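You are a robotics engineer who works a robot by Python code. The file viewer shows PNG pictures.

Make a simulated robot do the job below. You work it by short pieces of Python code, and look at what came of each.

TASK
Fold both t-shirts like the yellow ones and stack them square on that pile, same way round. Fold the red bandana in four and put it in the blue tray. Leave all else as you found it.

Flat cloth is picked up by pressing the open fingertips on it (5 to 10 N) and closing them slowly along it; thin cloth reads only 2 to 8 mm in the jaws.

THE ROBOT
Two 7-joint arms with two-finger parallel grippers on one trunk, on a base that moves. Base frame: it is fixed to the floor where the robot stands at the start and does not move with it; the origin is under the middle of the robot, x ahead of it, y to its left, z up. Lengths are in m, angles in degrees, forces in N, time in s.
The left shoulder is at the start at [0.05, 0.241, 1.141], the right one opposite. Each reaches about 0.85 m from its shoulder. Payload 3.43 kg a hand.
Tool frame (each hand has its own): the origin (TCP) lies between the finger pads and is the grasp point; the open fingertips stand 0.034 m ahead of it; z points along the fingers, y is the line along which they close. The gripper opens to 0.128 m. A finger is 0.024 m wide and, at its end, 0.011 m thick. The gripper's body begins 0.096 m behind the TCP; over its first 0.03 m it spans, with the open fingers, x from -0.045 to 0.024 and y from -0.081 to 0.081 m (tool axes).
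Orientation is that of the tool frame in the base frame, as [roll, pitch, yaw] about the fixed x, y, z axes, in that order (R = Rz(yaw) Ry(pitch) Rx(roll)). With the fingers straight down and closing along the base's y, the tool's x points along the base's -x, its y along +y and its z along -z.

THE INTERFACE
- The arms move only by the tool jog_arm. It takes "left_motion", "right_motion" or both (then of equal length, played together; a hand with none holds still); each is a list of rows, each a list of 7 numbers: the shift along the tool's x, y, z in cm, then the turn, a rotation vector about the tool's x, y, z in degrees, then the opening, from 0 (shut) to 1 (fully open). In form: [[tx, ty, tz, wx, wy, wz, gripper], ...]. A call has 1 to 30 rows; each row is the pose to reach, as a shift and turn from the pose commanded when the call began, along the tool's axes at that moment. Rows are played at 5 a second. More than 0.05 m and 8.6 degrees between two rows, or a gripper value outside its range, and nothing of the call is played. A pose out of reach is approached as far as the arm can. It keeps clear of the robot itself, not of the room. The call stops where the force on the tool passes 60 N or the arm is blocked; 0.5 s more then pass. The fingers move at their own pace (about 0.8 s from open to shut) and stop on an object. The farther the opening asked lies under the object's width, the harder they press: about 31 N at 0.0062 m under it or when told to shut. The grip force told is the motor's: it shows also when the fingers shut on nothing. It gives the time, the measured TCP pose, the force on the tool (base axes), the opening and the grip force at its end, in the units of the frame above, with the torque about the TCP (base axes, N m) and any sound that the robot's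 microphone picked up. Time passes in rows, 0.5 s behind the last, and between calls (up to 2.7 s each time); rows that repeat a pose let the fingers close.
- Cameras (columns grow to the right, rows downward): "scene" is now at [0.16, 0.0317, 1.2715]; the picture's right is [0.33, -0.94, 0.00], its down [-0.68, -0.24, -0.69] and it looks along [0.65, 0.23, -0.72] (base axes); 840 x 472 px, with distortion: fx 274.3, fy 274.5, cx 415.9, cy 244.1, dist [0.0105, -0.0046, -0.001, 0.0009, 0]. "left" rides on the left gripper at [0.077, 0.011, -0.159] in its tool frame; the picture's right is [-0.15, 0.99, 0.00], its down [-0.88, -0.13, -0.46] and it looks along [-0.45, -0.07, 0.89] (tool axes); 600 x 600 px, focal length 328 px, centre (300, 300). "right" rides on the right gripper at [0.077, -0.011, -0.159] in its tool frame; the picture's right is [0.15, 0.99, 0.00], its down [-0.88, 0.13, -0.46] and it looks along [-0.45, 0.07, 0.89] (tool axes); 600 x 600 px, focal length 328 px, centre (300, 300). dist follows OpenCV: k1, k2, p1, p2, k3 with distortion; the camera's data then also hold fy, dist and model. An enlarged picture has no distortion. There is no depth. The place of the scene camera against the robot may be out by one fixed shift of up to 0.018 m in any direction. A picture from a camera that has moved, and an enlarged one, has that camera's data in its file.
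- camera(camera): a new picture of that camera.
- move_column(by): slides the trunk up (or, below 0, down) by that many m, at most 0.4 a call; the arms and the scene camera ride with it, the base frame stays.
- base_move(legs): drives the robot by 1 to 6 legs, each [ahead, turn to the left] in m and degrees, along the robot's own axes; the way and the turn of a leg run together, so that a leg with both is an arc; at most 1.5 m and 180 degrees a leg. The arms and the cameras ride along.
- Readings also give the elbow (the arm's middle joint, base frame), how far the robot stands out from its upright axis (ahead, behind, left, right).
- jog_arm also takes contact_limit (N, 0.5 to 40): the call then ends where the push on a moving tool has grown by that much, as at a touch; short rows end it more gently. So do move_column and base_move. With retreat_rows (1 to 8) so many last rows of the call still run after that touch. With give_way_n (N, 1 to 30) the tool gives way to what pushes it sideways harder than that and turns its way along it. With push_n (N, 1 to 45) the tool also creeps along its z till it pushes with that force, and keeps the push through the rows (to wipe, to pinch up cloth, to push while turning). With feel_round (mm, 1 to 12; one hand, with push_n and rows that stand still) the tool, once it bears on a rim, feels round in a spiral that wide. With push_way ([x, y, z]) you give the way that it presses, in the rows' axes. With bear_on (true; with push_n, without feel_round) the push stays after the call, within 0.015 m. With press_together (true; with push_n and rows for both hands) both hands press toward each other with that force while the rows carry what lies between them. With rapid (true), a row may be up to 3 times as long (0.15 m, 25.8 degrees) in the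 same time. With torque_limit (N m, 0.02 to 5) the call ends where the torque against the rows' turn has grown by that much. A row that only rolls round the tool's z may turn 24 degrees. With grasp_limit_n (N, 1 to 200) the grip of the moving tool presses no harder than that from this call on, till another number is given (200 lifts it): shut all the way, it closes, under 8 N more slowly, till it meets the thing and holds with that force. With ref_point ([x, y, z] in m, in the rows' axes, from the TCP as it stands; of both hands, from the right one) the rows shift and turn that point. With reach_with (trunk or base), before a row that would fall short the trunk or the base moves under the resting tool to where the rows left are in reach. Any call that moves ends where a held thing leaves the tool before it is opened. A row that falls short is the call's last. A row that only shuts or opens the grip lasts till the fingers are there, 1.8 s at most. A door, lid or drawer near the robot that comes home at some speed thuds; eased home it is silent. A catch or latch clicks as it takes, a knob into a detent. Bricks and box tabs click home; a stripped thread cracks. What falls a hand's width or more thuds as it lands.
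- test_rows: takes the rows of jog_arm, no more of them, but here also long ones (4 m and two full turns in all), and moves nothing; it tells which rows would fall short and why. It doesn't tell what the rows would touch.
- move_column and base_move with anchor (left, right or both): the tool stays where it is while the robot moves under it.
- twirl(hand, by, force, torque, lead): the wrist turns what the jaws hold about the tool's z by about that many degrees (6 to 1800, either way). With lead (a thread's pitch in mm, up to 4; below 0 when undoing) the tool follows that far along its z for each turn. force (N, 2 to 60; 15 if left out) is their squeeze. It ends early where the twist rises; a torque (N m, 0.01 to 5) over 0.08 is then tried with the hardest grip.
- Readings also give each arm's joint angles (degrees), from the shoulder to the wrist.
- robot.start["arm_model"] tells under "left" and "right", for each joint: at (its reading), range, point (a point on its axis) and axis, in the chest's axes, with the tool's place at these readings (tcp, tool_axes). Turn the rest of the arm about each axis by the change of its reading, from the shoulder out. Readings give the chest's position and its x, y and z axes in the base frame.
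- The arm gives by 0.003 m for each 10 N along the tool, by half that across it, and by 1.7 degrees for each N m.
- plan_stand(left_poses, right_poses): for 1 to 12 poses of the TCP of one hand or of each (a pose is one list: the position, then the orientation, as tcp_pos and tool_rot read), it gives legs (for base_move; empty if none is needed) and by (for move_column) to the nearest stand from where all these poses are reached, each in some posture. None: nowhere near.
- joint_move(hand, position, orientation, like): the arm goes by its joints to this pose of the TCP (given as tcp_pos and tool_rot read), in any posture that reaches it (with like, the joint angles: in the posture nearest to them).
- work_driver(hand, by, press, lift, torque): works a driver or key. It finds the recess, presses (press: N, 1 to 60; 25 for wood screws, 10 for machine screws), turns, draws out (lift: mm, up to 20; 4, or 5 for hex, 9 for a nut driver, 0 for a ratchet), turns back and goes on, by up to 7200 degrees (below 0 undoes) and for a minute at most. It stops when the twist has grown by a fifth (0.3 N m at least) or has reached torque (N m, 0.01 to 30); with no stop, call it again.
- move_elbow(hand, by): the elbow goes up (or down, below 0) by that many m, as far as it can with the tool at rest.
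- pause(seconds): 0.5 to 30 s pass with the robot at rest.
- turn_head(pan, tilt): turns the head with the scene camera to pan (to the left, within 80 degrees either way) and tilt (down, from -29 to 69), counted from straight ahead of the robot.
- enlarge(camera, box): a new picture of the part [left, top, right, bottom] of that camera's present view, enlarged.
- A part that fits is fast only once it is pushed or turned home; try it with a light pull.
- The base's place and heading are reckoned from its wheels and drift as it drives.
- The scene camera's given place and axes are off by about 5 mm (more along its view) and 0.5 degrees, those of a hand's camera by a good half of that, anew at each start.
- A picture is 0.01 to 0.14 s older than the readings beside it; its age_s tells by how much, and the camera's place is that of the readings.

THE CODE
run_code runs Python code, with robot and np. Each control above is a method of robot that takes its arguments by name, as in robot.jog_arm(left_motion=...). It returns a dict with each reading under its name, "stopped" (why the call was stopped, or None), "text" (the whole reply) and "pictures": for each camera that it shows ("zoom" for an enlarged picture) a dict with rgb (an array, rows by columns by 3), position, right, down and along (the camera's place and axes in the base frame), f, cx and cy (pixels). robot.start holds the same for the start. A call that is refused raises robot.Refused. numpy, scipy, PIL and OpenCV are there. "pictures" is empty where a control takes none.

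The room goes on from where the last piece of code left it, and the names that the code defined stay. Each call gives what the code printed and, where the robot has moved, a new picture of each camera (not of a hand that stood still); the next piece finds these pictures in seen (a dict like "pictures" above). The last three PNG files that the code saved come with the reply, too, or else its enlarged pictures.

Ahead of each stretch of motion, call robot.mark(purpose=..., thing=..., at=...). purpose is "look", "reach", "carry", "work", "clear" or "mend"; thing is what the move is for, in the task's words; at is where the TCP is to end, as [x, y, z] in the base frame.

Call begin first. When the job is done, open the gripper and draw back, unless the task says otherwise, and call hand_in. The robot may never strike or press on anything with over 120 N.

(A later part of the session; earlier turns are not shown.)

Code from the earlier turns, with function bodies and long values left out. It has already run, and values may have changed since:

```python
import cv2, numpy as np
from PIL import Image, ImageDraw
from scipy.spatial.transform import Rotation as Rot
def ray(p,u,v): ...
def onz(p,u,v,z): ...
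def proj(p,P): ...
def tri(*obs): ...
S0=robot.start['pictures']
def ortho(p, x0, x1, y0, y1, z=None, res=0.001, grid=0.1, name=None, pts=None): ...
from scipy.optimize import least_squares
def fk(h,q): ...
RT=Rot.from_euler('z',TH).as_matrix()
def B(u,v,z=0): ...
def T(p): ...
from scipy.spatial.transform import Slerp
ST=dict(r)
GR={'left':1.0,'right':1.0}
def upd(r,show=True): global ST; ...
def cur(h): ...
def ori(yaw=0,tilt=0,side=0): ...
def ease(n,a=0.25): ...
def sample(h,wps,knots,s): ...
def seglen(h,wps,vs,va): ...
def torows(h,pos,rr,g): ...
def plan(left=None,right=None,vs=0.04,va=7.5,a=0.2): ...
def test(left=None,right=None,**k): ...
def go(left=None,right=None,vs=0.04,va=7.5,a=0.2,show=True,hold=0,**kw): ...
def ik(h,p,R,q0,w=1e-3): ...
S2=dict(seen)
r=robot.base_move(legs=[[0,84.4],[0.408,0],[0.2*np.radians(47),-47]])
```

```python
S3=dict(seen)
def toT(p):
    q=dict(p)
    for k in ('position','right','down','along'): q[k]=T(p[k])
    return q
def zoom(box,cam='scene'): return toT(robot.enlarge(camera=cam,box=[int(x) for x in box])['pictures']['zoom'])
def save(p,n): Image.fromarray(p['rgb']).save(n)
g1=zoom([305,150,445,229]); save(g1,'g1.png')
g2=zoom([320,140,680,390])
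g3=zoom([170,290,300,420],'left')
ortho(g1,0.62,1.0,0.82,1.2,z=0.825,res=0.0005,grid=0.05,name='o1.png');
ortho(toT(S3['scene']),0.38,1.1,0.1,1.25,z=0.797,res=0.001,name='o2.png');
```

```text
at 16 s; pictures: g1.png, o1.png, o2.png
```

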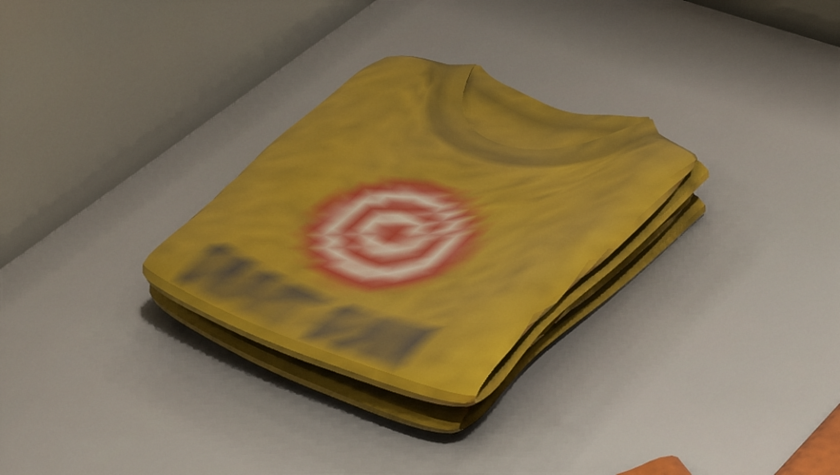

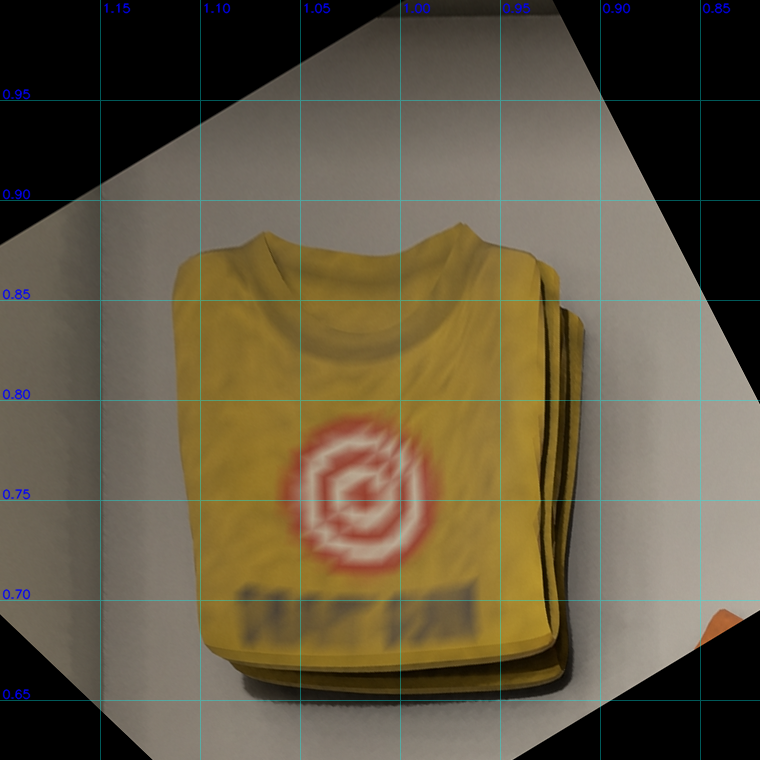

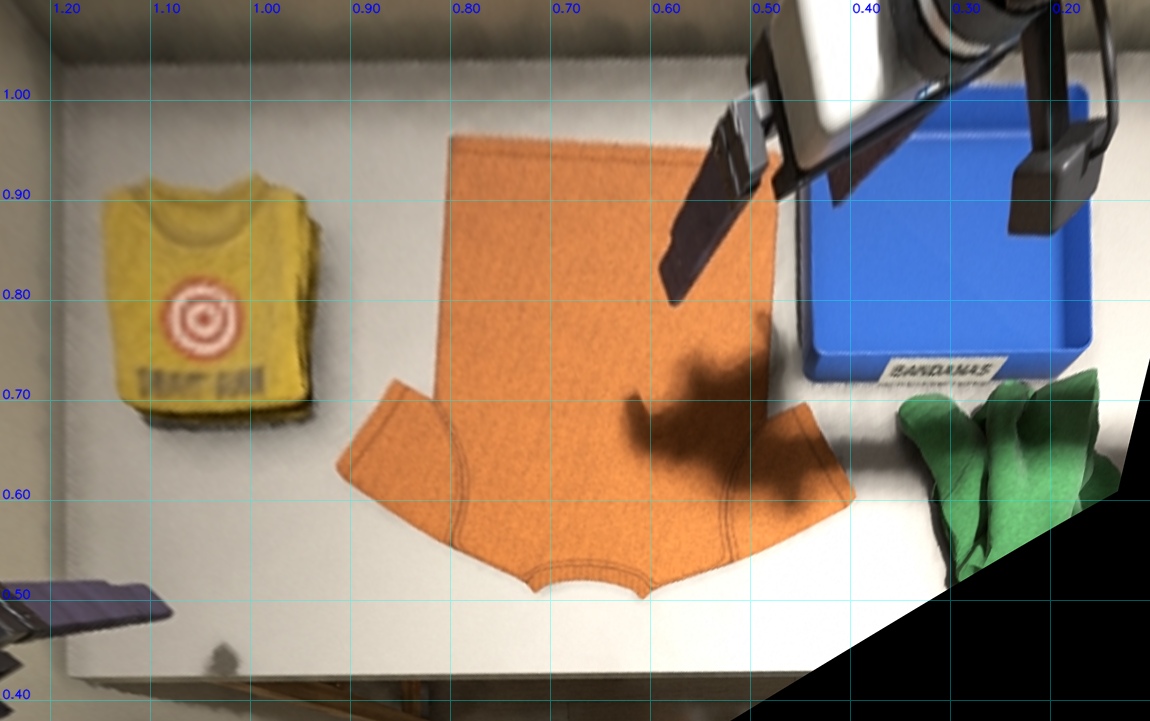

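```python
def patch(cam,uv,half=14,size=280):
    W,H=(840,472) if cam=='scene' else (600,600)
    hw=70 if cam=='scene' else 50; hh=hw*H/W
    l=int(np.clip(uv[0]-hw,0,W-2*hw));t=int(np.clip(uv[1]-hh,0,H-2*hh-1))
    z=zoom([l,t,l+2*hw,t+2*hh],cam)
    o,d=ray(toT(S3[cam]),*uv);c_,_=proj(z,o+d)
    im=cv2.getRectSubPix(np.ascontiguousarray(z['rgb']),(100,100),(float(round(c_[0])),float(round(c_[1]))))
    org=np.round(c_)-49.5
    im=cv2.resize(im,(200,200),interpolation=cv2.INTER_CUBIC)
    for k in range(0,200,20):
        cv2.line(im,(k,0),(k,5),(0,0,255),1);cv2.line(im,(0,k),(5,k),(0,0,255),1)
    return z,org,im
C={'slvLn':dict(scene=(376,240),left=(145,279)),'slvLf':dict(scene=(416,226),left=(92,311),right=(495,303)),'pitL':dict(scene=(428,236),left=(59,298),right=(494,286)),
'hemL':dict(scene=(476,183),left=(68,372),right=(338,344)),'pitR':dict(scene=(575,309),right=(292,78)),'slvRf':dict(scene=(597,311),right=(241,59))}
PP={};M=np.zeros((600,1200,3),np.uint8)
for i,(n,d) in enumerate(C.items()):
    for j,cam in enumerate(('scene','left','right')):
        if cam in d:
            PP[n,cam]=patch(cam,d[cam]);M[j*200:j*200+200,i*200:i*200+200]=PP[n,cam][2]
Image.fromarray(M).save('m.png')
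```

```text
at 16 s; pictures: m.png
```

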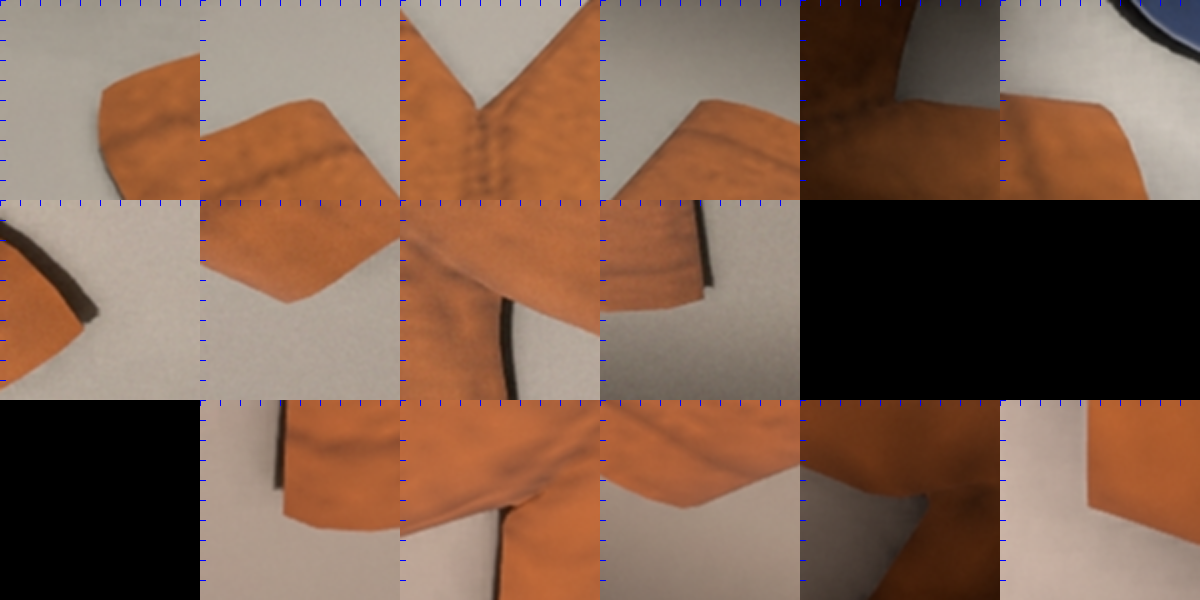

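```python
px={('slvLn','scene'):(102,91),('slvLf','scene'):(117,98),('pitL','scene'):(78,110),('hemL','scene'):(103,99),('pitR','scene'):(97,100),('slvRf','scene'):(108,104),
('slvLn','left'):(84,128),('slvLf','left'):(89,103),('pitL','left'):(102,96),('hemL','left'):(103,98),
('slvLf','right'):(84,114),('pitL','right'):(104,106),('hemL','right'):(88,108),('pitR','right'):(127,93),('slvRf','right'):(87,106)}
OB={k:(PP[k][0],*(PP[k][1]+np.array(v)/2)) for k,v in px.items()}
for n in ('slvLf','pitL','hemL'): print(n,tri(OB[n,'left'],OB[n,'right']))
names=list(C)
def adj(p,x):
    q=dict(p);Rm=np.array([p['right'],p['down'],p['along']]).T
    R2=Rm@Rot.from_rotvec(x[3:6]).as_matrix()
    q['position']=np.array(p['position'])+Rm@x[:3];q['right'],q['down'],q['along']=R2.T;return q
def res(x):
    out=[];cs={'scene':x[0:6],'left':x[6:12],'right':x[12:18]};z=x[18]
    for (n,cam),(p,u,v) in OB.items():
        i=names.index(n);P=np.r_[x[19+2*i:21+2*i],z];o,d=ray(adj(p,cs[cam]),u,v)
        out+=list(np.cross(d,P-o)/0.001)
    out+=list(x[0:3]/0.011)+list(x[3:6]/np.radians(.5))
    for k in (6,12): out+=list(x[k:k+3]/0.0028)+list(x[k+3:k+6]/np.radians(.3))
    return np.array(out)
x0=np.r_[np.zeros(18),0.797,np.concatenate([onz(*OB[n,'scene'],0.797)[:2] for n in names])]
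s=least_squares(res,x0);x=s.x
print(x[:18].reshape(3,6),x[18],dict(zip(names,x[19:].reshape(-1,2))),np.abs(s.fun).max())
CAL={'scene':x[0:6],'left':x[6:12],'right':x[12:18]}
p=toT(S3['scene']);print(adj(p,CAL['scene'])['position']-p['position'])
```

```text
slvLf (array([0.724 , 0.8461, 0.8042]), [0.0032793343861069416, 0.003279334386106792])
pitL (array([0.7056, 0.8109, 0.8014]), [0.00278819018819058, 0.002788190188190796])
hemL (array([0.973 , 0.7926, 0.8018]), [0.0025014651811423034, 0.0025014651811422445])
[[ 0.0053  0.0026 -0.0085  0.0085  0.0047  0.0049]
 [-0.0005 -0.0019 -0.0007  0.002  -0.0025  0.0014]
 [ 0.0002  0.002   0.0013 -0.0002  0.0013  0.    ]] 0.8030250843324461 {'slvLn': array([0.6351, 0.9064]), 'slvLf': array([0.7239, 0.8454]), 'pitL': array([0.7035, 0.8092]), 'hemL': array([0.9686, 0.7905]), 'pitR': array([0.681 , 0.4716]), 'slvRf': array([0.6969, 0.4351])} 1.4214471471754864
[-0.0038 -0.0085  0.0046]
at 16 s; pictures: none, as the robot has not moved
```

```python
def cal(p,cam): return adj(toT(p),CAL[cam])
def zoom(box,cam='scene'): return cal(robot.enlarge(camera=cam,box=[int(x) for x in box])['pictures']['zoom'],cam)
def snap(cam='scene'): return cal(robot.camera(camera=cam)['pictures'][cam],cam)
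ZT=0.797
pl=cal(S3['left'],'left')
print([onz(pl,*uv,ZT) for uv in [(427,212),(5,73),(200,136)]])
robot.mark(purpose='reach', thing='orange t-shirt', at=[0.36,1.09,0.96])
r=robot.base_move(legs=[[0.077,-3]])
upd(r); print(r['robot x, y, heading'], T([*r['robot x, y, heading'][:2],0]), r['stands out'])
S4={'scene':snap(),'left':snap('left'),'right':snap('right')}
ortho(S4['scene'],0.38,1.1,0.1,1.25,z=0.803,res=0.001,name='o2.png');
```

```text
[array([0.4255, 1.1751, 0.797 ]), array([0.4294, 0.8124, 0.797 ]), array([0.427 , 0.9389, 0.797 ])]
t 17.1 stopped: None
  left T [0.491  1.0269 0.9594] rot [-180.0, 29.9, -144.5] F [0.3, 1.2, 0.5] w 0.1281 gf 0.0 elbT [0.1794 1.0476 0.96  ] q [31.8, 44.3, -12.4, 131.4, 48.3, -112.6, 38.7]
  right T [0.7641 0.5158 0.9605] rot [-179.7, 29.9, -144.3] F [1.5, 0.8, 0.6] w 0.1281 gf 0.0 elbT [0.6212 0.1634 1.14  ] q [88.1, 73.4, -82.6, 131.5, -112.3, 79.1, -120.4]
[0.1574, 0.5822, 35.8] [0.2311 0.5571 0.    ] [0.48, 0.28, 0.53, 0.6]
at 17 s; pictures: scene, right, left, o2.png
```

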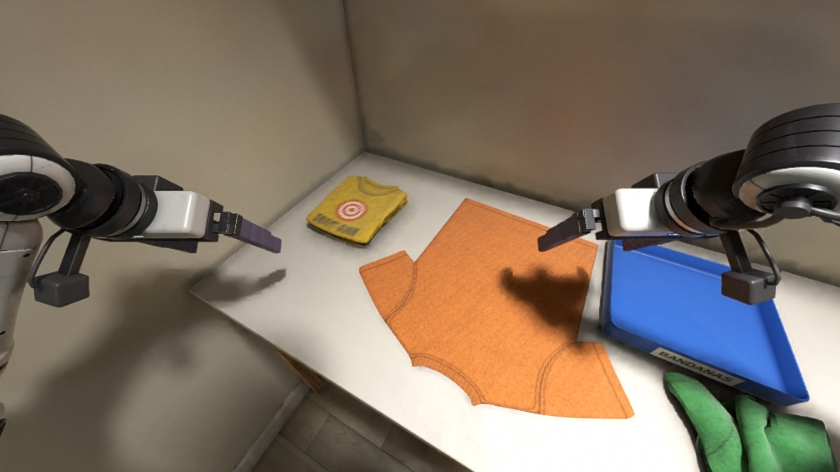

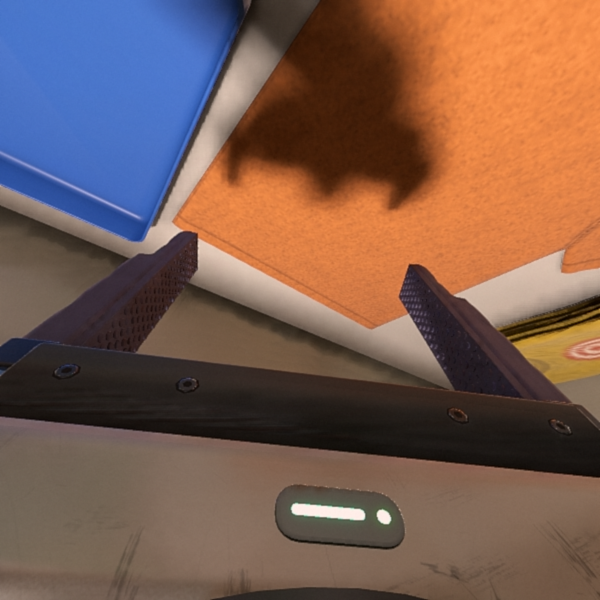

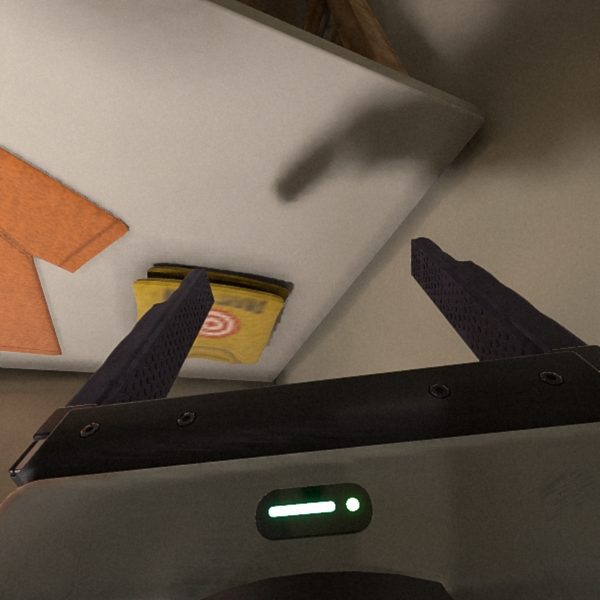

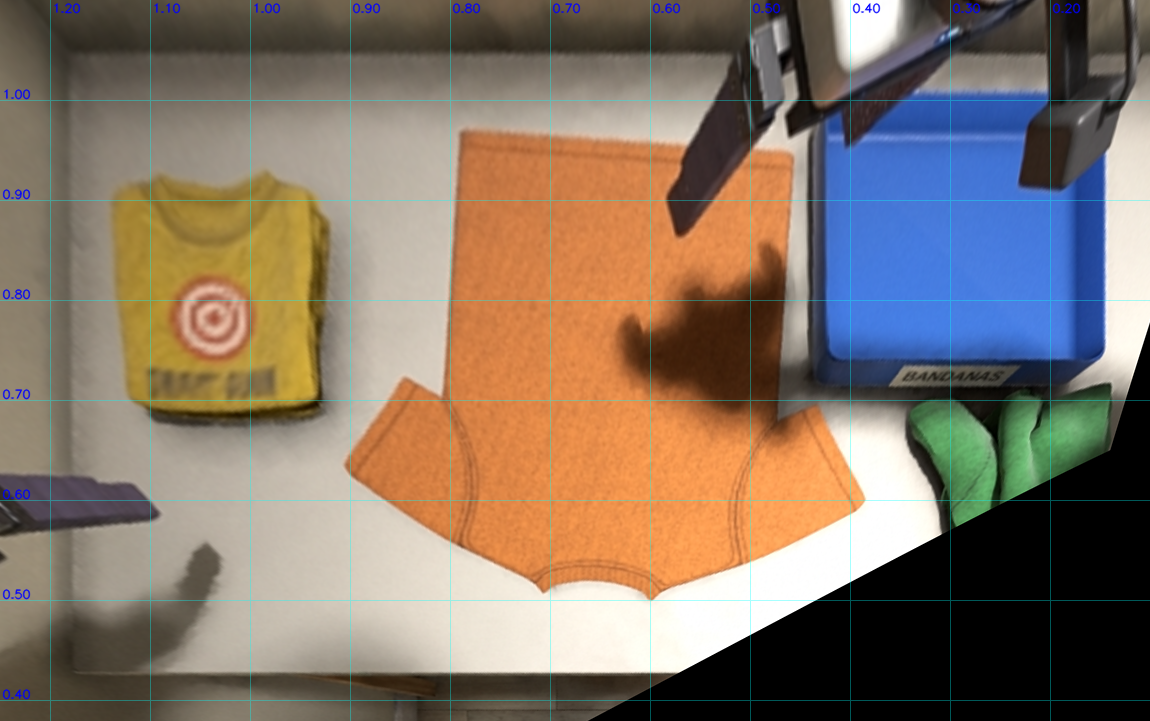

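```python
print('pile target centre',tri((S4['scene'],351,210),(S4['left'],212,323)))
gz=zoom([290,160,430,239])
ortho(gz,0.62,1.0,0.82,1.2,z=0.825,res=0.0005,grid=0.05,name='o1.png');
def tcp(u,v,z,R):
    "TCP such that the middle of the finger ends is over (u,v) and their lowest edge at height z"
    low=0.034*R[2,2]-0.012*abs(R[2,0])
    return np.array([u-0.034*R[0,2],v-0.034*R[1,2],z-low])
def W(u,v,z,R,g=None): return (tcp(u,v,z,R),R,g)
class Sh:
    def __init__(s,neck,ang): s.o=np.array(neck);s.a=ang;a=np.radians(ang);s.es=np.array([np.cos(a),np.sin(a)]);s.et=np.array([-np.sin(a),np.cos(a)])
    def p(s,a,t): return s.o+a*s.es+t*s.et
    def st(s,p): d=np.array(p[:2])-s.o;return np.array([d@s.es,d@s.et])
O=Sh((0.504,0.653),-3.7)
for n,p in dict(hemL=(0.970,0.790),hemR=(0.946,0.457),pitL=(0.702,0.807),pitR=(0.679,0.472),tipL=(0.634,0.906),tipR=(0.596,0.385),farL=(0.723,0.845),farR=(0.694,0.434)).items(): print(n,O.st(p))
ZC=0.803
RL0=ori(86,-35);RR0=ori(78,45)
pl=O.p(0.124,0.236);pr=O.p(0.422,0.155)
g0=0.034/0.128
L=[W(pl[0]-0.02,pl[1]+0.03,ZC+0.06,RL0,g0),W(*pl,ZC+0.02,RL0)]
Rr=[W(pr[0]-0.01,pr[1]-0.03,ZC+0.06,RR0,g0),W(*pr,ZC+0.02,RR0)]
test(L,Rr)
def arc(Sh_,s0,t0,tf,t1,z0,z1,Rs,hk=0.8,n=6,s1=None):
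    out=[];s1=s0 if s1 is None else s1
    sl=Slerp([0,1],Rot.from_matrix(np.array(Rs)))
    for k in range(1,n+1):
        f=k/n;a=np.pi*f;c=(1-np.cos(a))/2
        t=t0+(t1-t0)*c;z=z0+(z1-z0)*c+hk*abs(t0-tf)*np.sin(a)
        out.append(W(*Sh_.p(s0+(s1-s0)*c,t),z,sl(f).as_matrix()))
    return out
La=arc(O,0.124,0.236,0.091,-0.054,ZC,ZC+0.015,[RL0,ori(90,20)])
Ra=arc(O,0.422,0.155,0.091,0.027,ZC,ZC+0.012,[RR0,ori(86,50)])
test(L+[W(*pl,ZC,RL0)]+La,Rr+[W(*pr,ZC,RR0)]+Ra);
```

```text
pile target centre (array([0.7521, 1.0081, 0.8339]), [0.0007782436051195937, 0.0007782436051197264])
hemL [0.4562 0.1668]
hemR [ 0.4537 -0.1671]
pitL [0.1876 0.1665]
pitR [ 0.1863 -0.1693]
tipL [0.1134 0.2609]
tipR [ 0.1091 -0.2615]
farL [0.2062 0.2057]
farR [ 0.2037 -0.2063]
14 rows: right hand would fall short: row 9, 10, 11, 12, 13, 14 (row 9: joint 7 at its end (1 is at the shoulder); short by 0.024 m and 5.0 degrees; another posture of the arm reaches the last pose; with reach_with the robot looks for a place from which the rows are in reach)
28 rows: left hand would fall short: row 25, 26, 27, 28 (row 25: the arm would meet the robot's body; short by 0.026 m and 4.0 degrees; no clear posture reaches the last pose from here; it does with the tool turned by [-18.0, -22.0, -7.0] degrees about the base axes; with reach_with the robot looks for a place from which the rows are in reach)
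right hand would fall short: row 11, 12, 13, 14, 15, 16, 17, 18, 19, 20, 21, 22, 23, 24, 25, 26, 27, 28 (row 11: joint 7 at its end (1 is at the shoulder); short by 0.027 m and 6.0 degrees; another posture of the arm reaches the last pose; with reach_with the robot looks for a place from which the rows are in reach)
at 17 s; pictures: scene, o1.png
```

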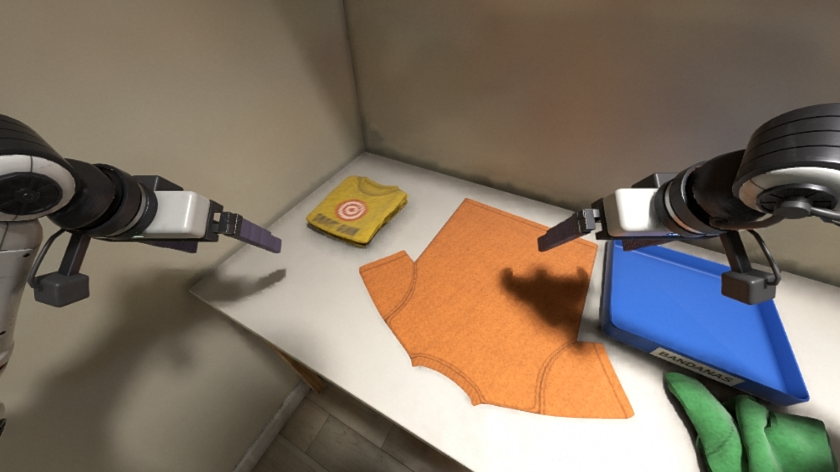

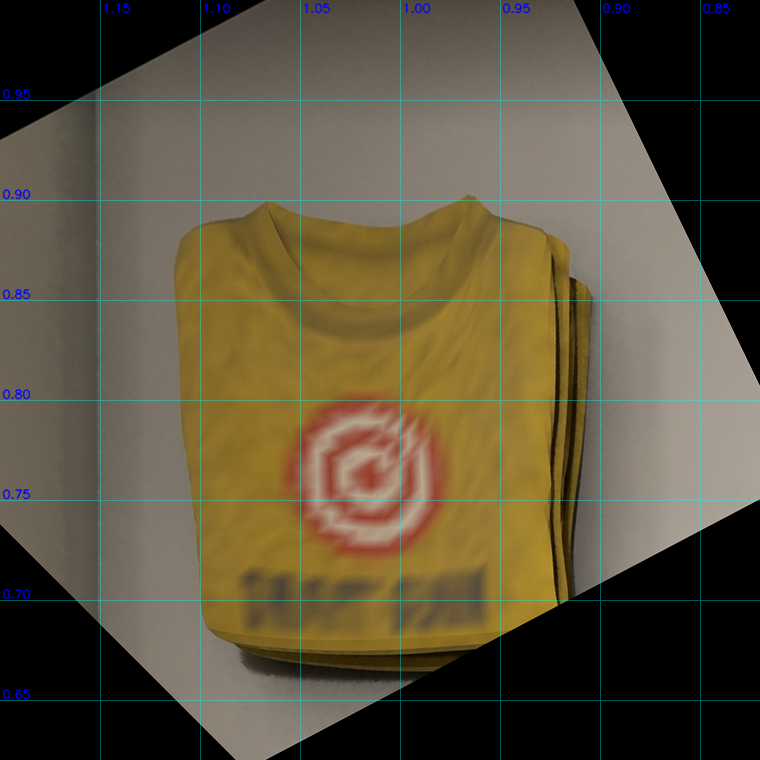

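```python
FL=Rot.from_euler('z',180,degrees=True).as_matrix()
def orf(yaw=0,tilt=0,side=0): return ori(yaw,tilt,side)@FL
RR0=orf(80,45)
pR,RRc=cur('right')
Rr=[(np.array([0.83,0.60,0.94]),ori(-35,0,30),0.6),W(pr[0]-0.01,pr[1]-0.03,ZC+0.06,RR0,g0),W(*pr,ZC+0.02,RR0)]
L=[(np.array([0.57,0.98,0.93]),ori(58,0),0.6),W(pl[0]-0.02,pl[1]+0.03,ZC+0.06,RL0,g0),W(*pl,ZC+0.02,RL0)]
test(L,Rr)
for endt in (20,5):
    La=arc(O,0.124,0.236,0.091,-0.054,ZC,ZC+0.015,[RL0,ori(90,endt)])
    Ra=arc(O,0.422,0.155,0.091,0.027,ZC,ZC+0.012,[RR0,orf(86,55)])
    test(L+[W(*pl,ZC,RL0)]+La,Rr+[W(*pr,ZC,RR0)]+Ra);
```

```text
23 rows: every row is in reach
35 rows: left hand would fall short: row 27, 28, 29, 30 (row 27: the arm would meet the robot's body; short by 0.006 m and 1.0 degrees; no clear posture reaches the last pose from here; it does with the tool turned by [-18.0, -22.0, -7.0] degrees about the base axes; with reach_with the robot looks for a place from which the rows are in reach)
35 rows: left hand would fall short: row 29, 30 (row 29: the arm would meet the robot's body; short by 0.005 m and 0.0 degrees; no clear posture reaches the last pose from here; it does with the tool turned by [2.0, -15.0, -1.0] degrees about the base axes; with reach_with the robot looks for a place from which the rows are in reach)
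at 17 s; pictures: scene
```

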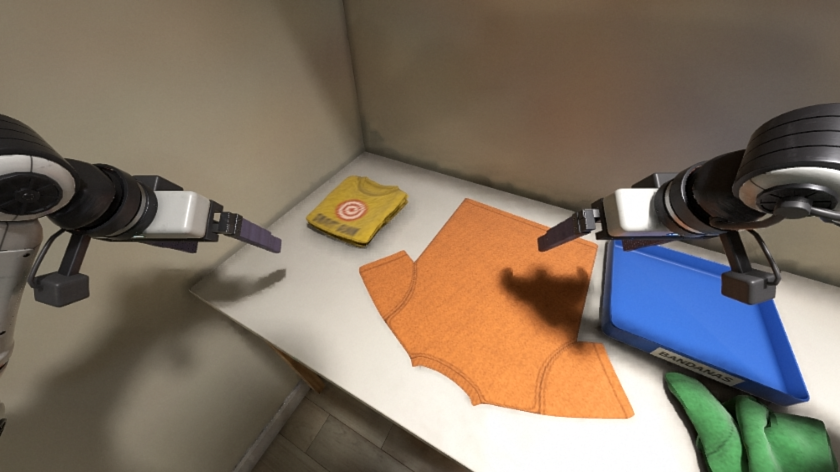

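```python
def testw(left=None,right=None,quiet=False):
    kw={}
    for h,w in (('left',left),('right',right)):
        if w:
            Rs=[];Rp=cur(h)[1]
            for x in w:
                Rp=x[1] if len(x)>1 and x[1] is not None else Rp;Rs.append(Rp)
            kw[h+'_motion']=torows(h,[np.array(x[0]) for x in w],Rs,[0.2]*len(w))
    r=robot.test_rows(**kw)
    if not quiet: print(r['text'][:700])
    return r
for R1 in [(90,0,0),(90,-10,0),(90,15,15),(110,20,0),(120,25,0),(120,15,0)]:
    La=arc(O,0.124,0.236,0.091,-0.054,ZC,ZC+0.015,[RL0,ori(*R1)])
    print(R1);rr=testw(L+[W(*pl,ZC,RL0)]+La,Rr+[W(*pr,ZC,RR0)]+Ra)
print(rr.keys())
```

```text
(90, 0, 0)
every row is in reach
(90, -10, 0)
every row is in reach
(90, 15, 15)
left hand would fall short: row 9, 10 (row 9: the arm would meet the robot's body; short by 0.031 m and 4.0 degrees; no clear posture reaches the last pose from here; it does with the tool turned by [-19.0, -23.0, 0.0] degrees about the base axes; with reach_with the robot looks for a place from which the rows are in reach)
(110, 20, 0)
left hand would fall short: row 9, 10 (row 9: the arm would meet the robot's body; short by 0.019 m and 3.0 degrees; no clear posture reaches the last pose from here; it does with the tool turned by [-27.0, -14.0, 0.0] degrees about the base axes; with reach_with the robot looks for a place from which the rows are in reach)
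(120, 25, 0)
left hand would fall short: row 9, 10 (row 9: the arm would meet the robot's body; short by 0.035 m and 6.0 degrees; no clear posture reaches the last pose from here; it does with the tool turned by [-24.0, -18.0, 0.0] degrees about the base axes; with reach_with the robot looks for a place from which the rows are in reach)
(120, 15, 0)
left hand would fall short: row 10 (row 10: the arm would meet the robot's body; short by 0.064 m and 10.0 degrees; no clear posture reaches the last pose from here; it does with the tool turned by [-12.0, -9.0, 0.0] degrees about the base axes; with reach_with the robot looks for a place from which the rows are in reach)
dict_keys(['stopped', 'text', 'left hand would fall short', 'pictures'])
at 17 s; pictures: scene
```

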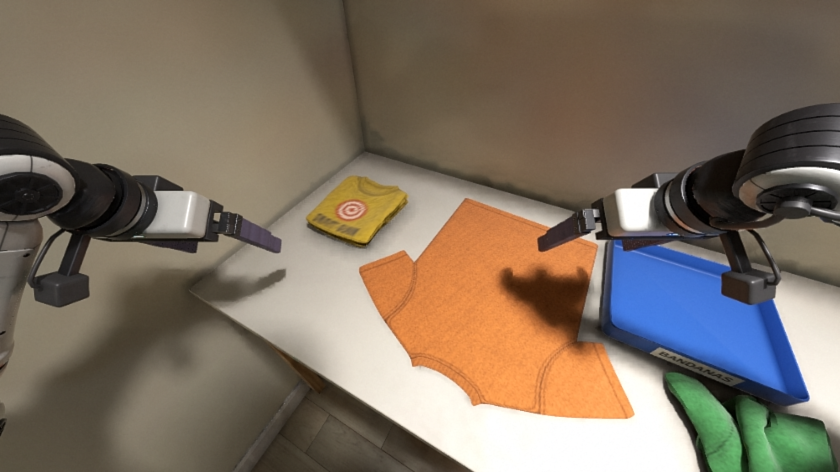

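```python
pl2=O.p(0.120,-0.236);pr2=O.p(0.420,-0.155)
La=arc(O,0.124,0.236,0.091,-0.054,ZC,ZC+0.015,[RL0,ori(90,0)])
for Rs in [ori(86,-45),ori(86,-55),ori(110,-45)]:
  for Re in [ori(86,-55)]:
    L2=[W(*O.p(0.12,-0.1),ZC+0.06,Rs),W(*pl2,ZC,Rs)]+arc(O,0.120,-0.236,-0.091,0.054,ZC,ZC+0.02,[Rs,Re])
    R2=[W(*O.p(0.42,-0.1),ZC+0.06,orf(86,30)),W(*pr2,ZC,orf(86,15))]+arc(O,0.42,-0.155,-0.091,-0.027,ZC,ZC+0.012,[orf(86,15),orf(86,0)])
    testw(L+La+L2,Rr+Ra+R2)
```

```text
every row is in reach
every row is in reach
every row is in reach
at 17 s; pictures: scene
```

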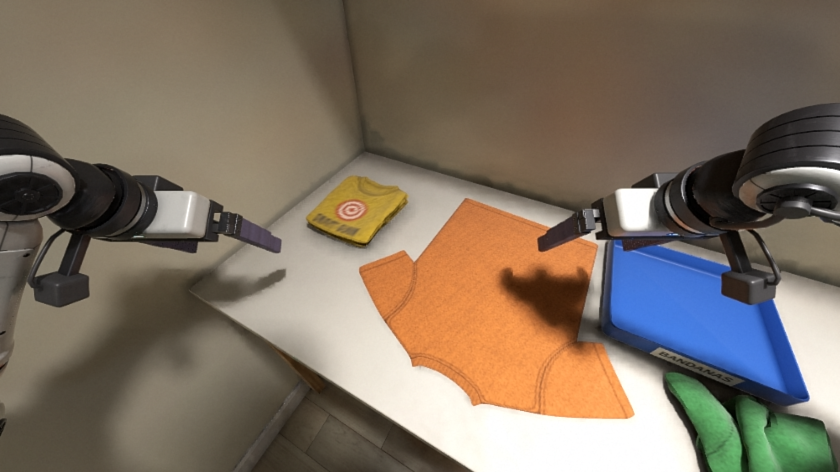

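```python
robot.mark(purpose='reach', thing='orange t-shirt', at=list(map(float,RT@L[-1][0])))
go(L,Rr)
def marks(p,pts,name=None,col=(255,0,255)):
    im=np.ascontiguousarray(p['rgb']).copy()
    for q in pts:
        c_,_=proj(p,q);cv2.circle(im,(int(round(c_[0])),int(round(c_[1]))),3,col,-1)
    if name: Image.fromarray(im).save(name)
    return im
def feet(h,z,w=None):
    p,R=cur(h);w=ST[h+'_gripper_width'] if w is None else w;out=[]
    for sy in (-1,1):
        for sx in (-0.012,0.012):
            for d in (0,0.011):
                q=p+R@np.array([sx,sy*(w/2+d),0.034]);out.append(np.r_[q[:2],z])
    return out
zl=zoom([180,160,420,400],'left');zr=zoom([180,160,420,400],'right')
Image.fromarray(np.hstack([marks(zl,feet('left',ZC)),marks(zr,feet('right',ZC))])).save('m.png')
```

```text
t 22.2 stopped: None
  left T [0.6449 0.8997 0.8576] rot [-180.0, -35.1, -86.5] F [-2.7, 0.4, 0.3] w 0.034 gf 0.0 elbT [0.3548 1.0158 1.037 ] q [67.4, 22.7, -60.8, 57.0, 97.0, -96.0, 89.0]
  right T [0.9308 0.7571 0.8552] rot [-179.8, -45.1, 87.2] F [-0.2, 2.4, -1.9] w 0.0336 gf 0.0 elbT [0.6854 0.3859 1.049 ] q [69.7, 27.4, -69.5, 49.0, -80.5, 50.2, -44.6]
  >> ["left joints allow a turn about the tool's z of: [260.0, -80.0]", "right joints allow a turn about the tool's z of: [220.0, -120.0]"]
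at 22 s; pictures: scene, right, left, m.png
```

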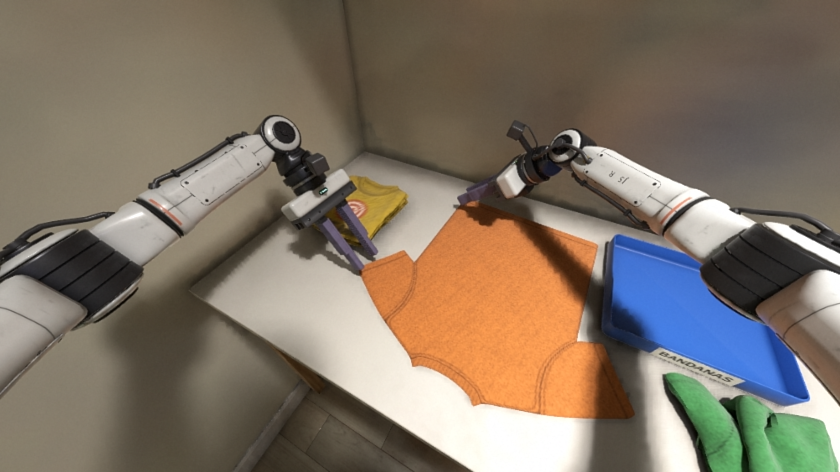

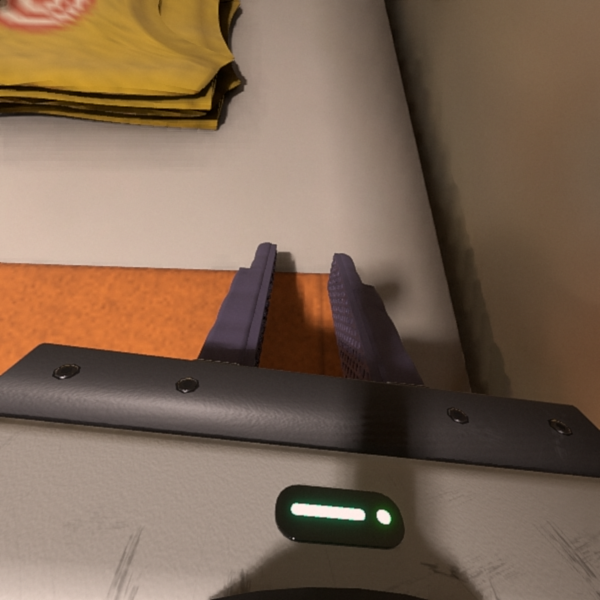

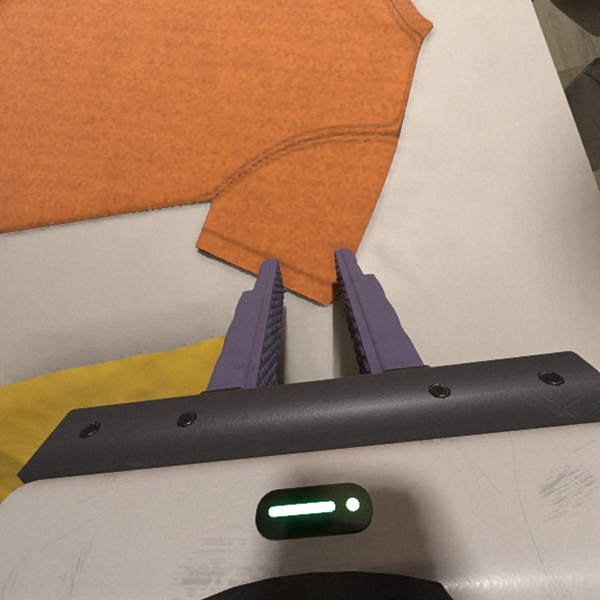

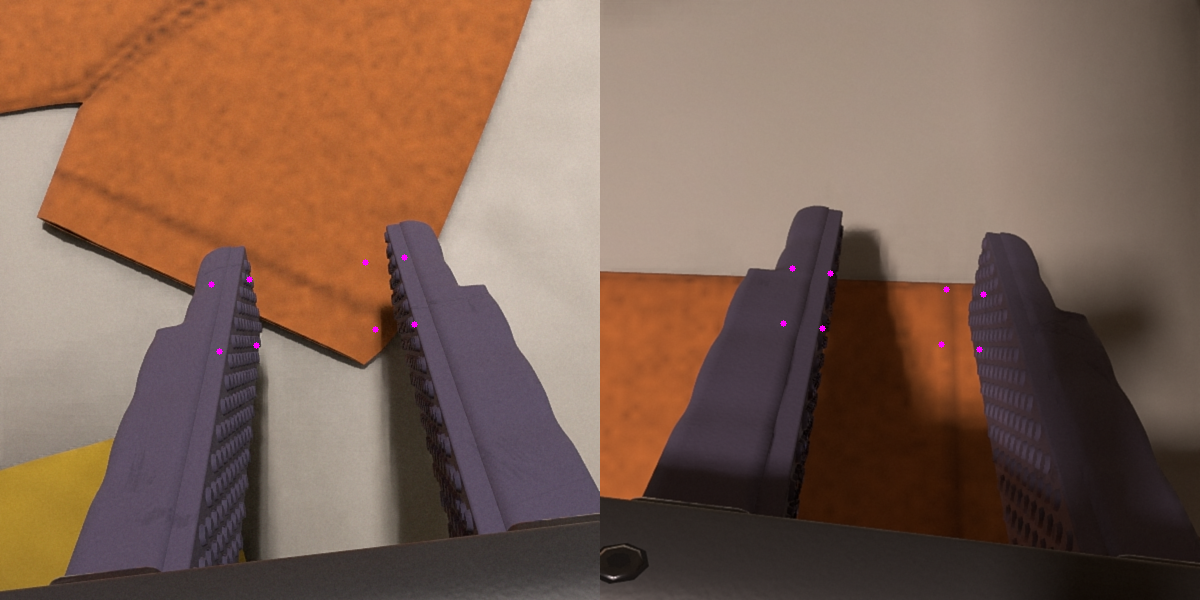

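```python
def pinch(hands,shift={},push=7,n0=4,widths=None,way=None,tail=2):
    "press, then close; shift[h] = unit world direction the hand follows while closing (the finger on that side stays put)"
    kw={};ways=[]
    for h in hands:
        p,R=cur(h);w0=GR[h]*0.128;ws=widths or [w for w in np.arange(w0-0.0055,0.0115,-0.0055)]+[0.0]
        d=np.r_[shift.get(h,[0,0])[:2],0.0];d=R[:,1]*(R[:,1]@d);d[2]=0
        rows=[[0,0,0,0,0,0,GR[h]]]*n0
        for w in ws+[0.0]*tail:
            sft=100*R.T@(d*(w0-max(w,0.006))/2);rows.append([*map(float,sft),0,0,0,float(w/0.128)])
        kw[h+'_motion']=rows;ways.append(R.T@np.array([0,0,-1.]))
    n=max(len(v) for v in kw.values())
    for k in kw: kw[k]=kw[k]+[kw[k][-1]]*(n-len(kw[k]))
    wv=np.mean(ways,0) if way is None else np.array(way);wv/=np.linalg.norm(wv)
    r=robot.jog_arm(**kw,push_n=push,push_way=[float(x) for x in wv])
    for h in hands: GR[h]=0.0
    return upd(r)
pl=O.p(0.121,0.218);pr=O.p(0.422,0.158)
robot.mark(purpose='reach', thing='orange t-shirt', at=list(map(float,RT@tcp(*pl,ZC,RL0))))
go([W(*pl,ZC+0.002,RL0)],[W(*pr,ZC+0.002,RR0)],vs=0.015)
pinch(['left','right'],{'left':-O.es,'right':-O.es})
zl=zoom([180,160,420,400],'left');zr=zoom([180,160,420,400],'right')
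Image.fromarray(np.hstack([zl['rgb'],zr['rgb']])).save('m.png')
```

```text
t 23.1 stopped: None
  left T [0.6402 0.8825 0.8396] rot [180.0, -35.0, -86.5] F [-2.2, 0.1, -0.4] w 0.034 gf 0.1 elbT [0.3486 1.0146 1.025 ] q [64.7, 22.9, -61.2, 60.6, 96.0, -93.5, 90.9]
  right T [0.9319 0.7594 0.8376] rot [-179.8, -45.0, 87.2] F [1.3, 3.1, -0.5] w 0.0336 gf 0.0 elbT [0.6825 0.3944 1.042 ] q [68.4, 25.6, -69.1, 45.8, -79.9, 49.2, -47.4]
  >> ["left joints allow a turn about the tool's z of: [260.0, -80.0]", "right joints allow a turn about the tool's z of: [220.0, -120.0]"]
t 25.6 stopped: None
  left T [0.6275 0.8833 0.8373] rot [-179.3, -35.1, -87.1] F [0.1, -0.3, 5.8] w 0.0036 gf 7.0 elbT [0.3355 1.0223 1.019 ] q [63.0, 25.5, -60.6, 64.9, 96.1, -92.8, 91.8]
  right T [0.9207 0.7625 0.8341] rot [179.2, -45.7, 87.9] F [2.0, 3.2, 7.7] w 0.0029 gf 6.0 elbT [0.6811 0.3835 1.037 ] q [67.1, 27.4, -70.1, 50.8, -81.6, 46.5, -44.2]
  >> ['left_mean force: [0.07, -0.42, 7.19]', 'right_mean force: [2.46, 2.47, 6.67]', "left joints allow a turn about the tool's z of: [260.0, -80.0]", "right joints allow a turn about the tool's z of: [220.0, -120.0]"]
at 26 s; pictures: scene, right, left, m.png
```

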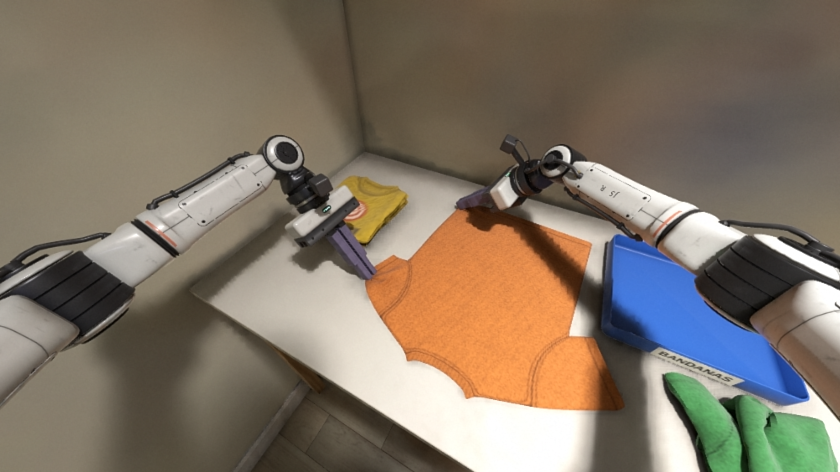

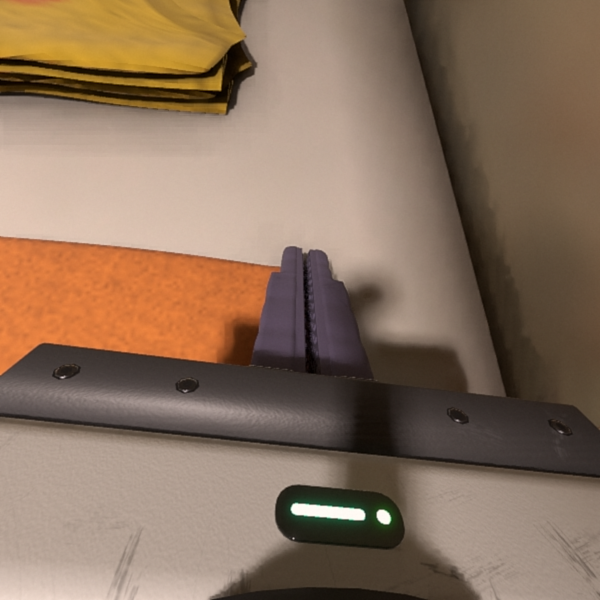

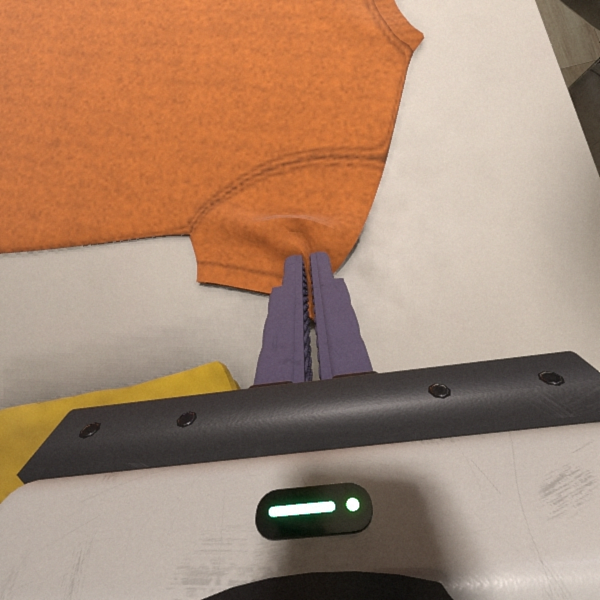

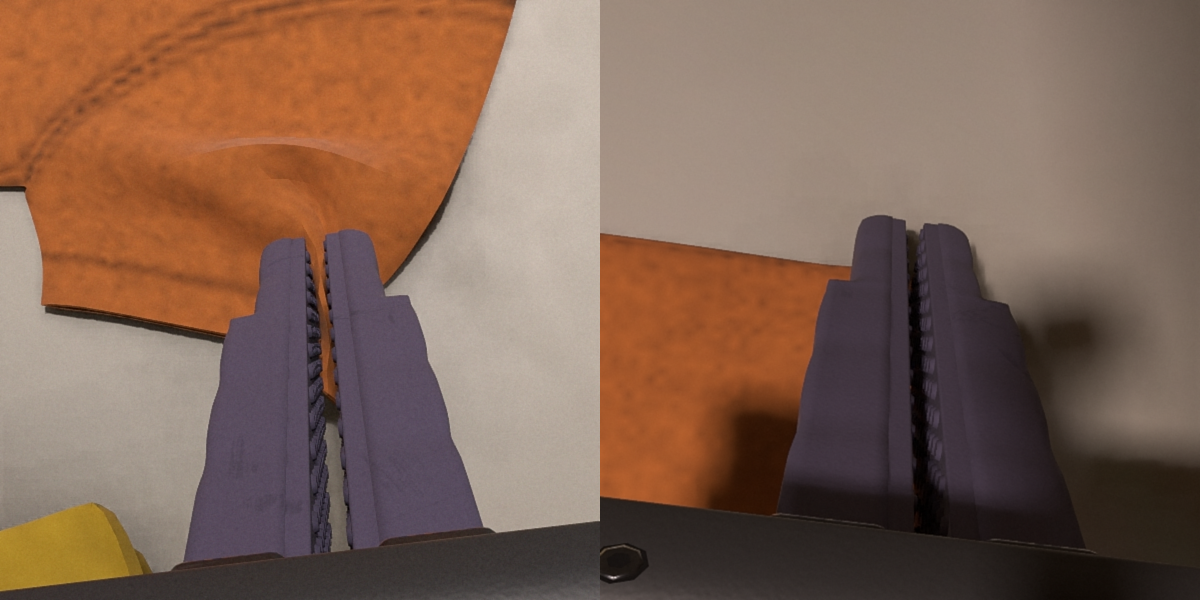

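```python
sc=snap()
ortho(sc,0.42,1.05,0.3,1.0,z=0.802,res=0.0007,grid=0.05,name='o2.png');
def tip(h):
    p,R=cur(h);q=p+0.034*R[:,2];q[2]-=0.012*abs(R[2,0]);return q
print(tip('left'),tip('right'))
z1=zoom([400,170,540,249]);save(z1,'z1.png')
```

```text
[0.6264 0.8638 0.8026] [0.9252 0.7864 0.8018]
at 29 s; pictures: o2.png, z1.png
```

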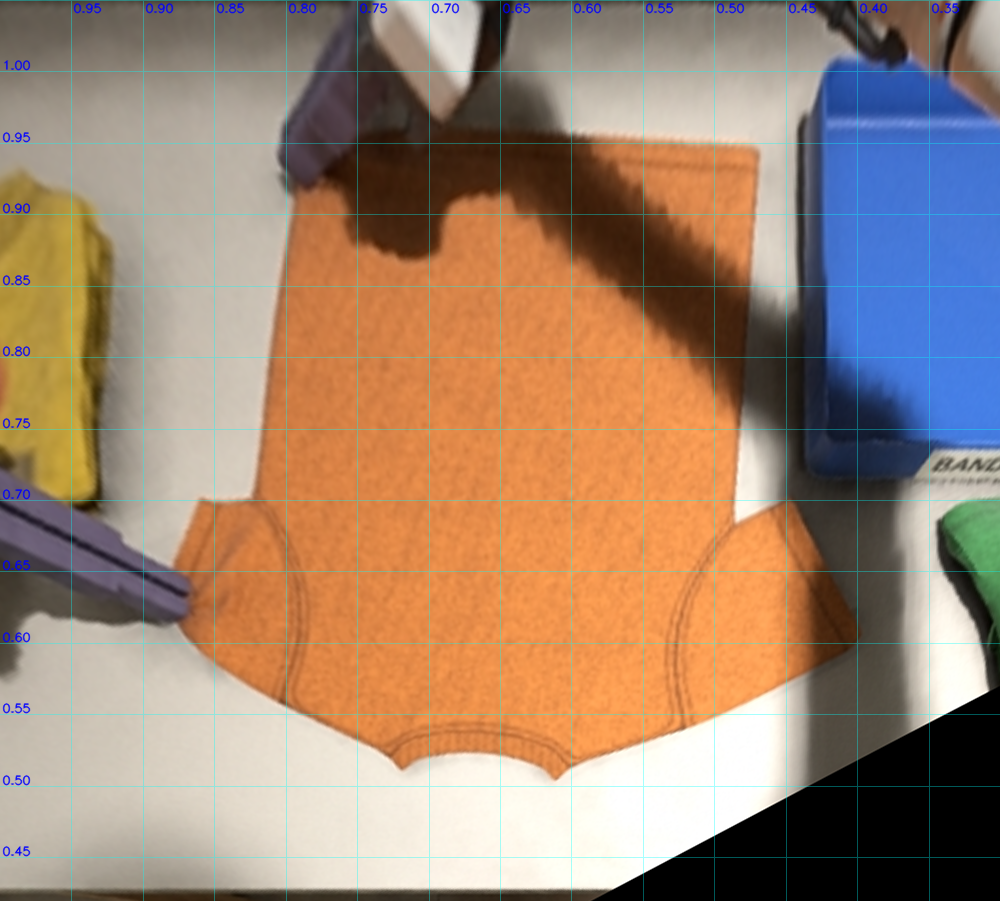

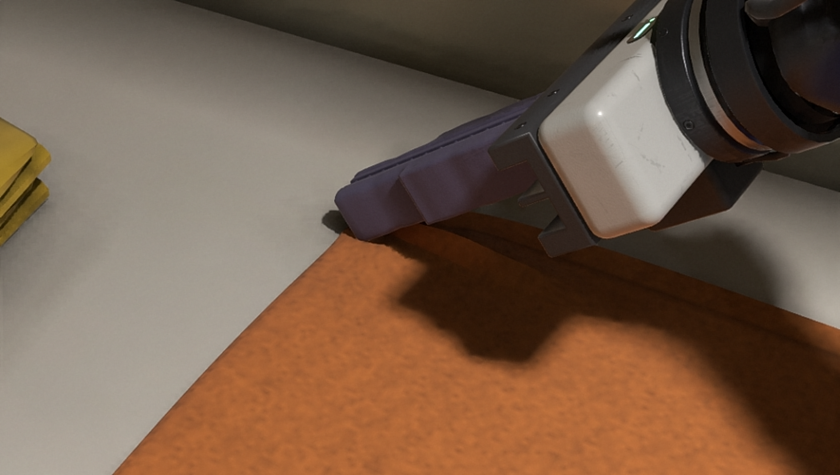

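```python
O=Sh((0.508,0.665),-3.9)
sl,tl=O.st(tip('left'));sr,tr=O.st(tip('right'));print(sl,tl,sr,tr)
La=arc(O,sl,tl,0.091,-0.028,ZC,ZC+0.022,[cur('left')[1],ori(90,0)],hk=0.75)
Ra=arc(O,sr,tr,0.091,0.060,ZC,ZC+0.018,[cur('right')[1],orf(86,55)],hk=0.7)
test(La,Ra,vs=0.025)
robot.mark(purpose='work', thing='orange t-shirt', at=list(map(float,RT@La[-1][0])))
go(La,Ra,vs=0.025)
sc=snap()
ortho(sc,0.42,1.05,0.3,1.0,z=0.806,res=0.0007,grid=0.05,name='o2.png');
```

```text
0.10457998755063187 0.2064083822795928 0.40793270163743545 0.1494830791152928
15 rows: every row is in reach
t 33.1 stopped: stopped in row 9 (right hand): the held thing left the tool; the commanded pose is now the measured one
  left T [0.6173 0.7466 0.9314] rot [179.2, -16.5, -84.5] F [-2.7, 0.4, 0.1] w 0.0034 gf 5.9 elbT [0.3946 0.9884 1.069 ] q [75.0, 14.6, -67.2, 89.3, 87.8, -98.0, 132.2]
  right T [0.917  0.712  0.8786] rot [-179.3, -49.7, 89.8] F [-0.3, 2.3, -1.3] w 0.0009 gf 0.0 elbT [0.6804 0.3241 1.044 ] q [65.8, 38.3, -65.3, 61.8, -75.8, 50.8, -48.1]
  >> ["left joints allow a turn about the tool's z of: [300.0, -40.0]", "right joints allow a turn about the tool's z of: [260.0, -120.0]", 'stopped in row 9 (right hand): the held thing left the tool; the commanded pose is now the measured one']
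at 33 s; pictures: scene, right, left, o2.png
```

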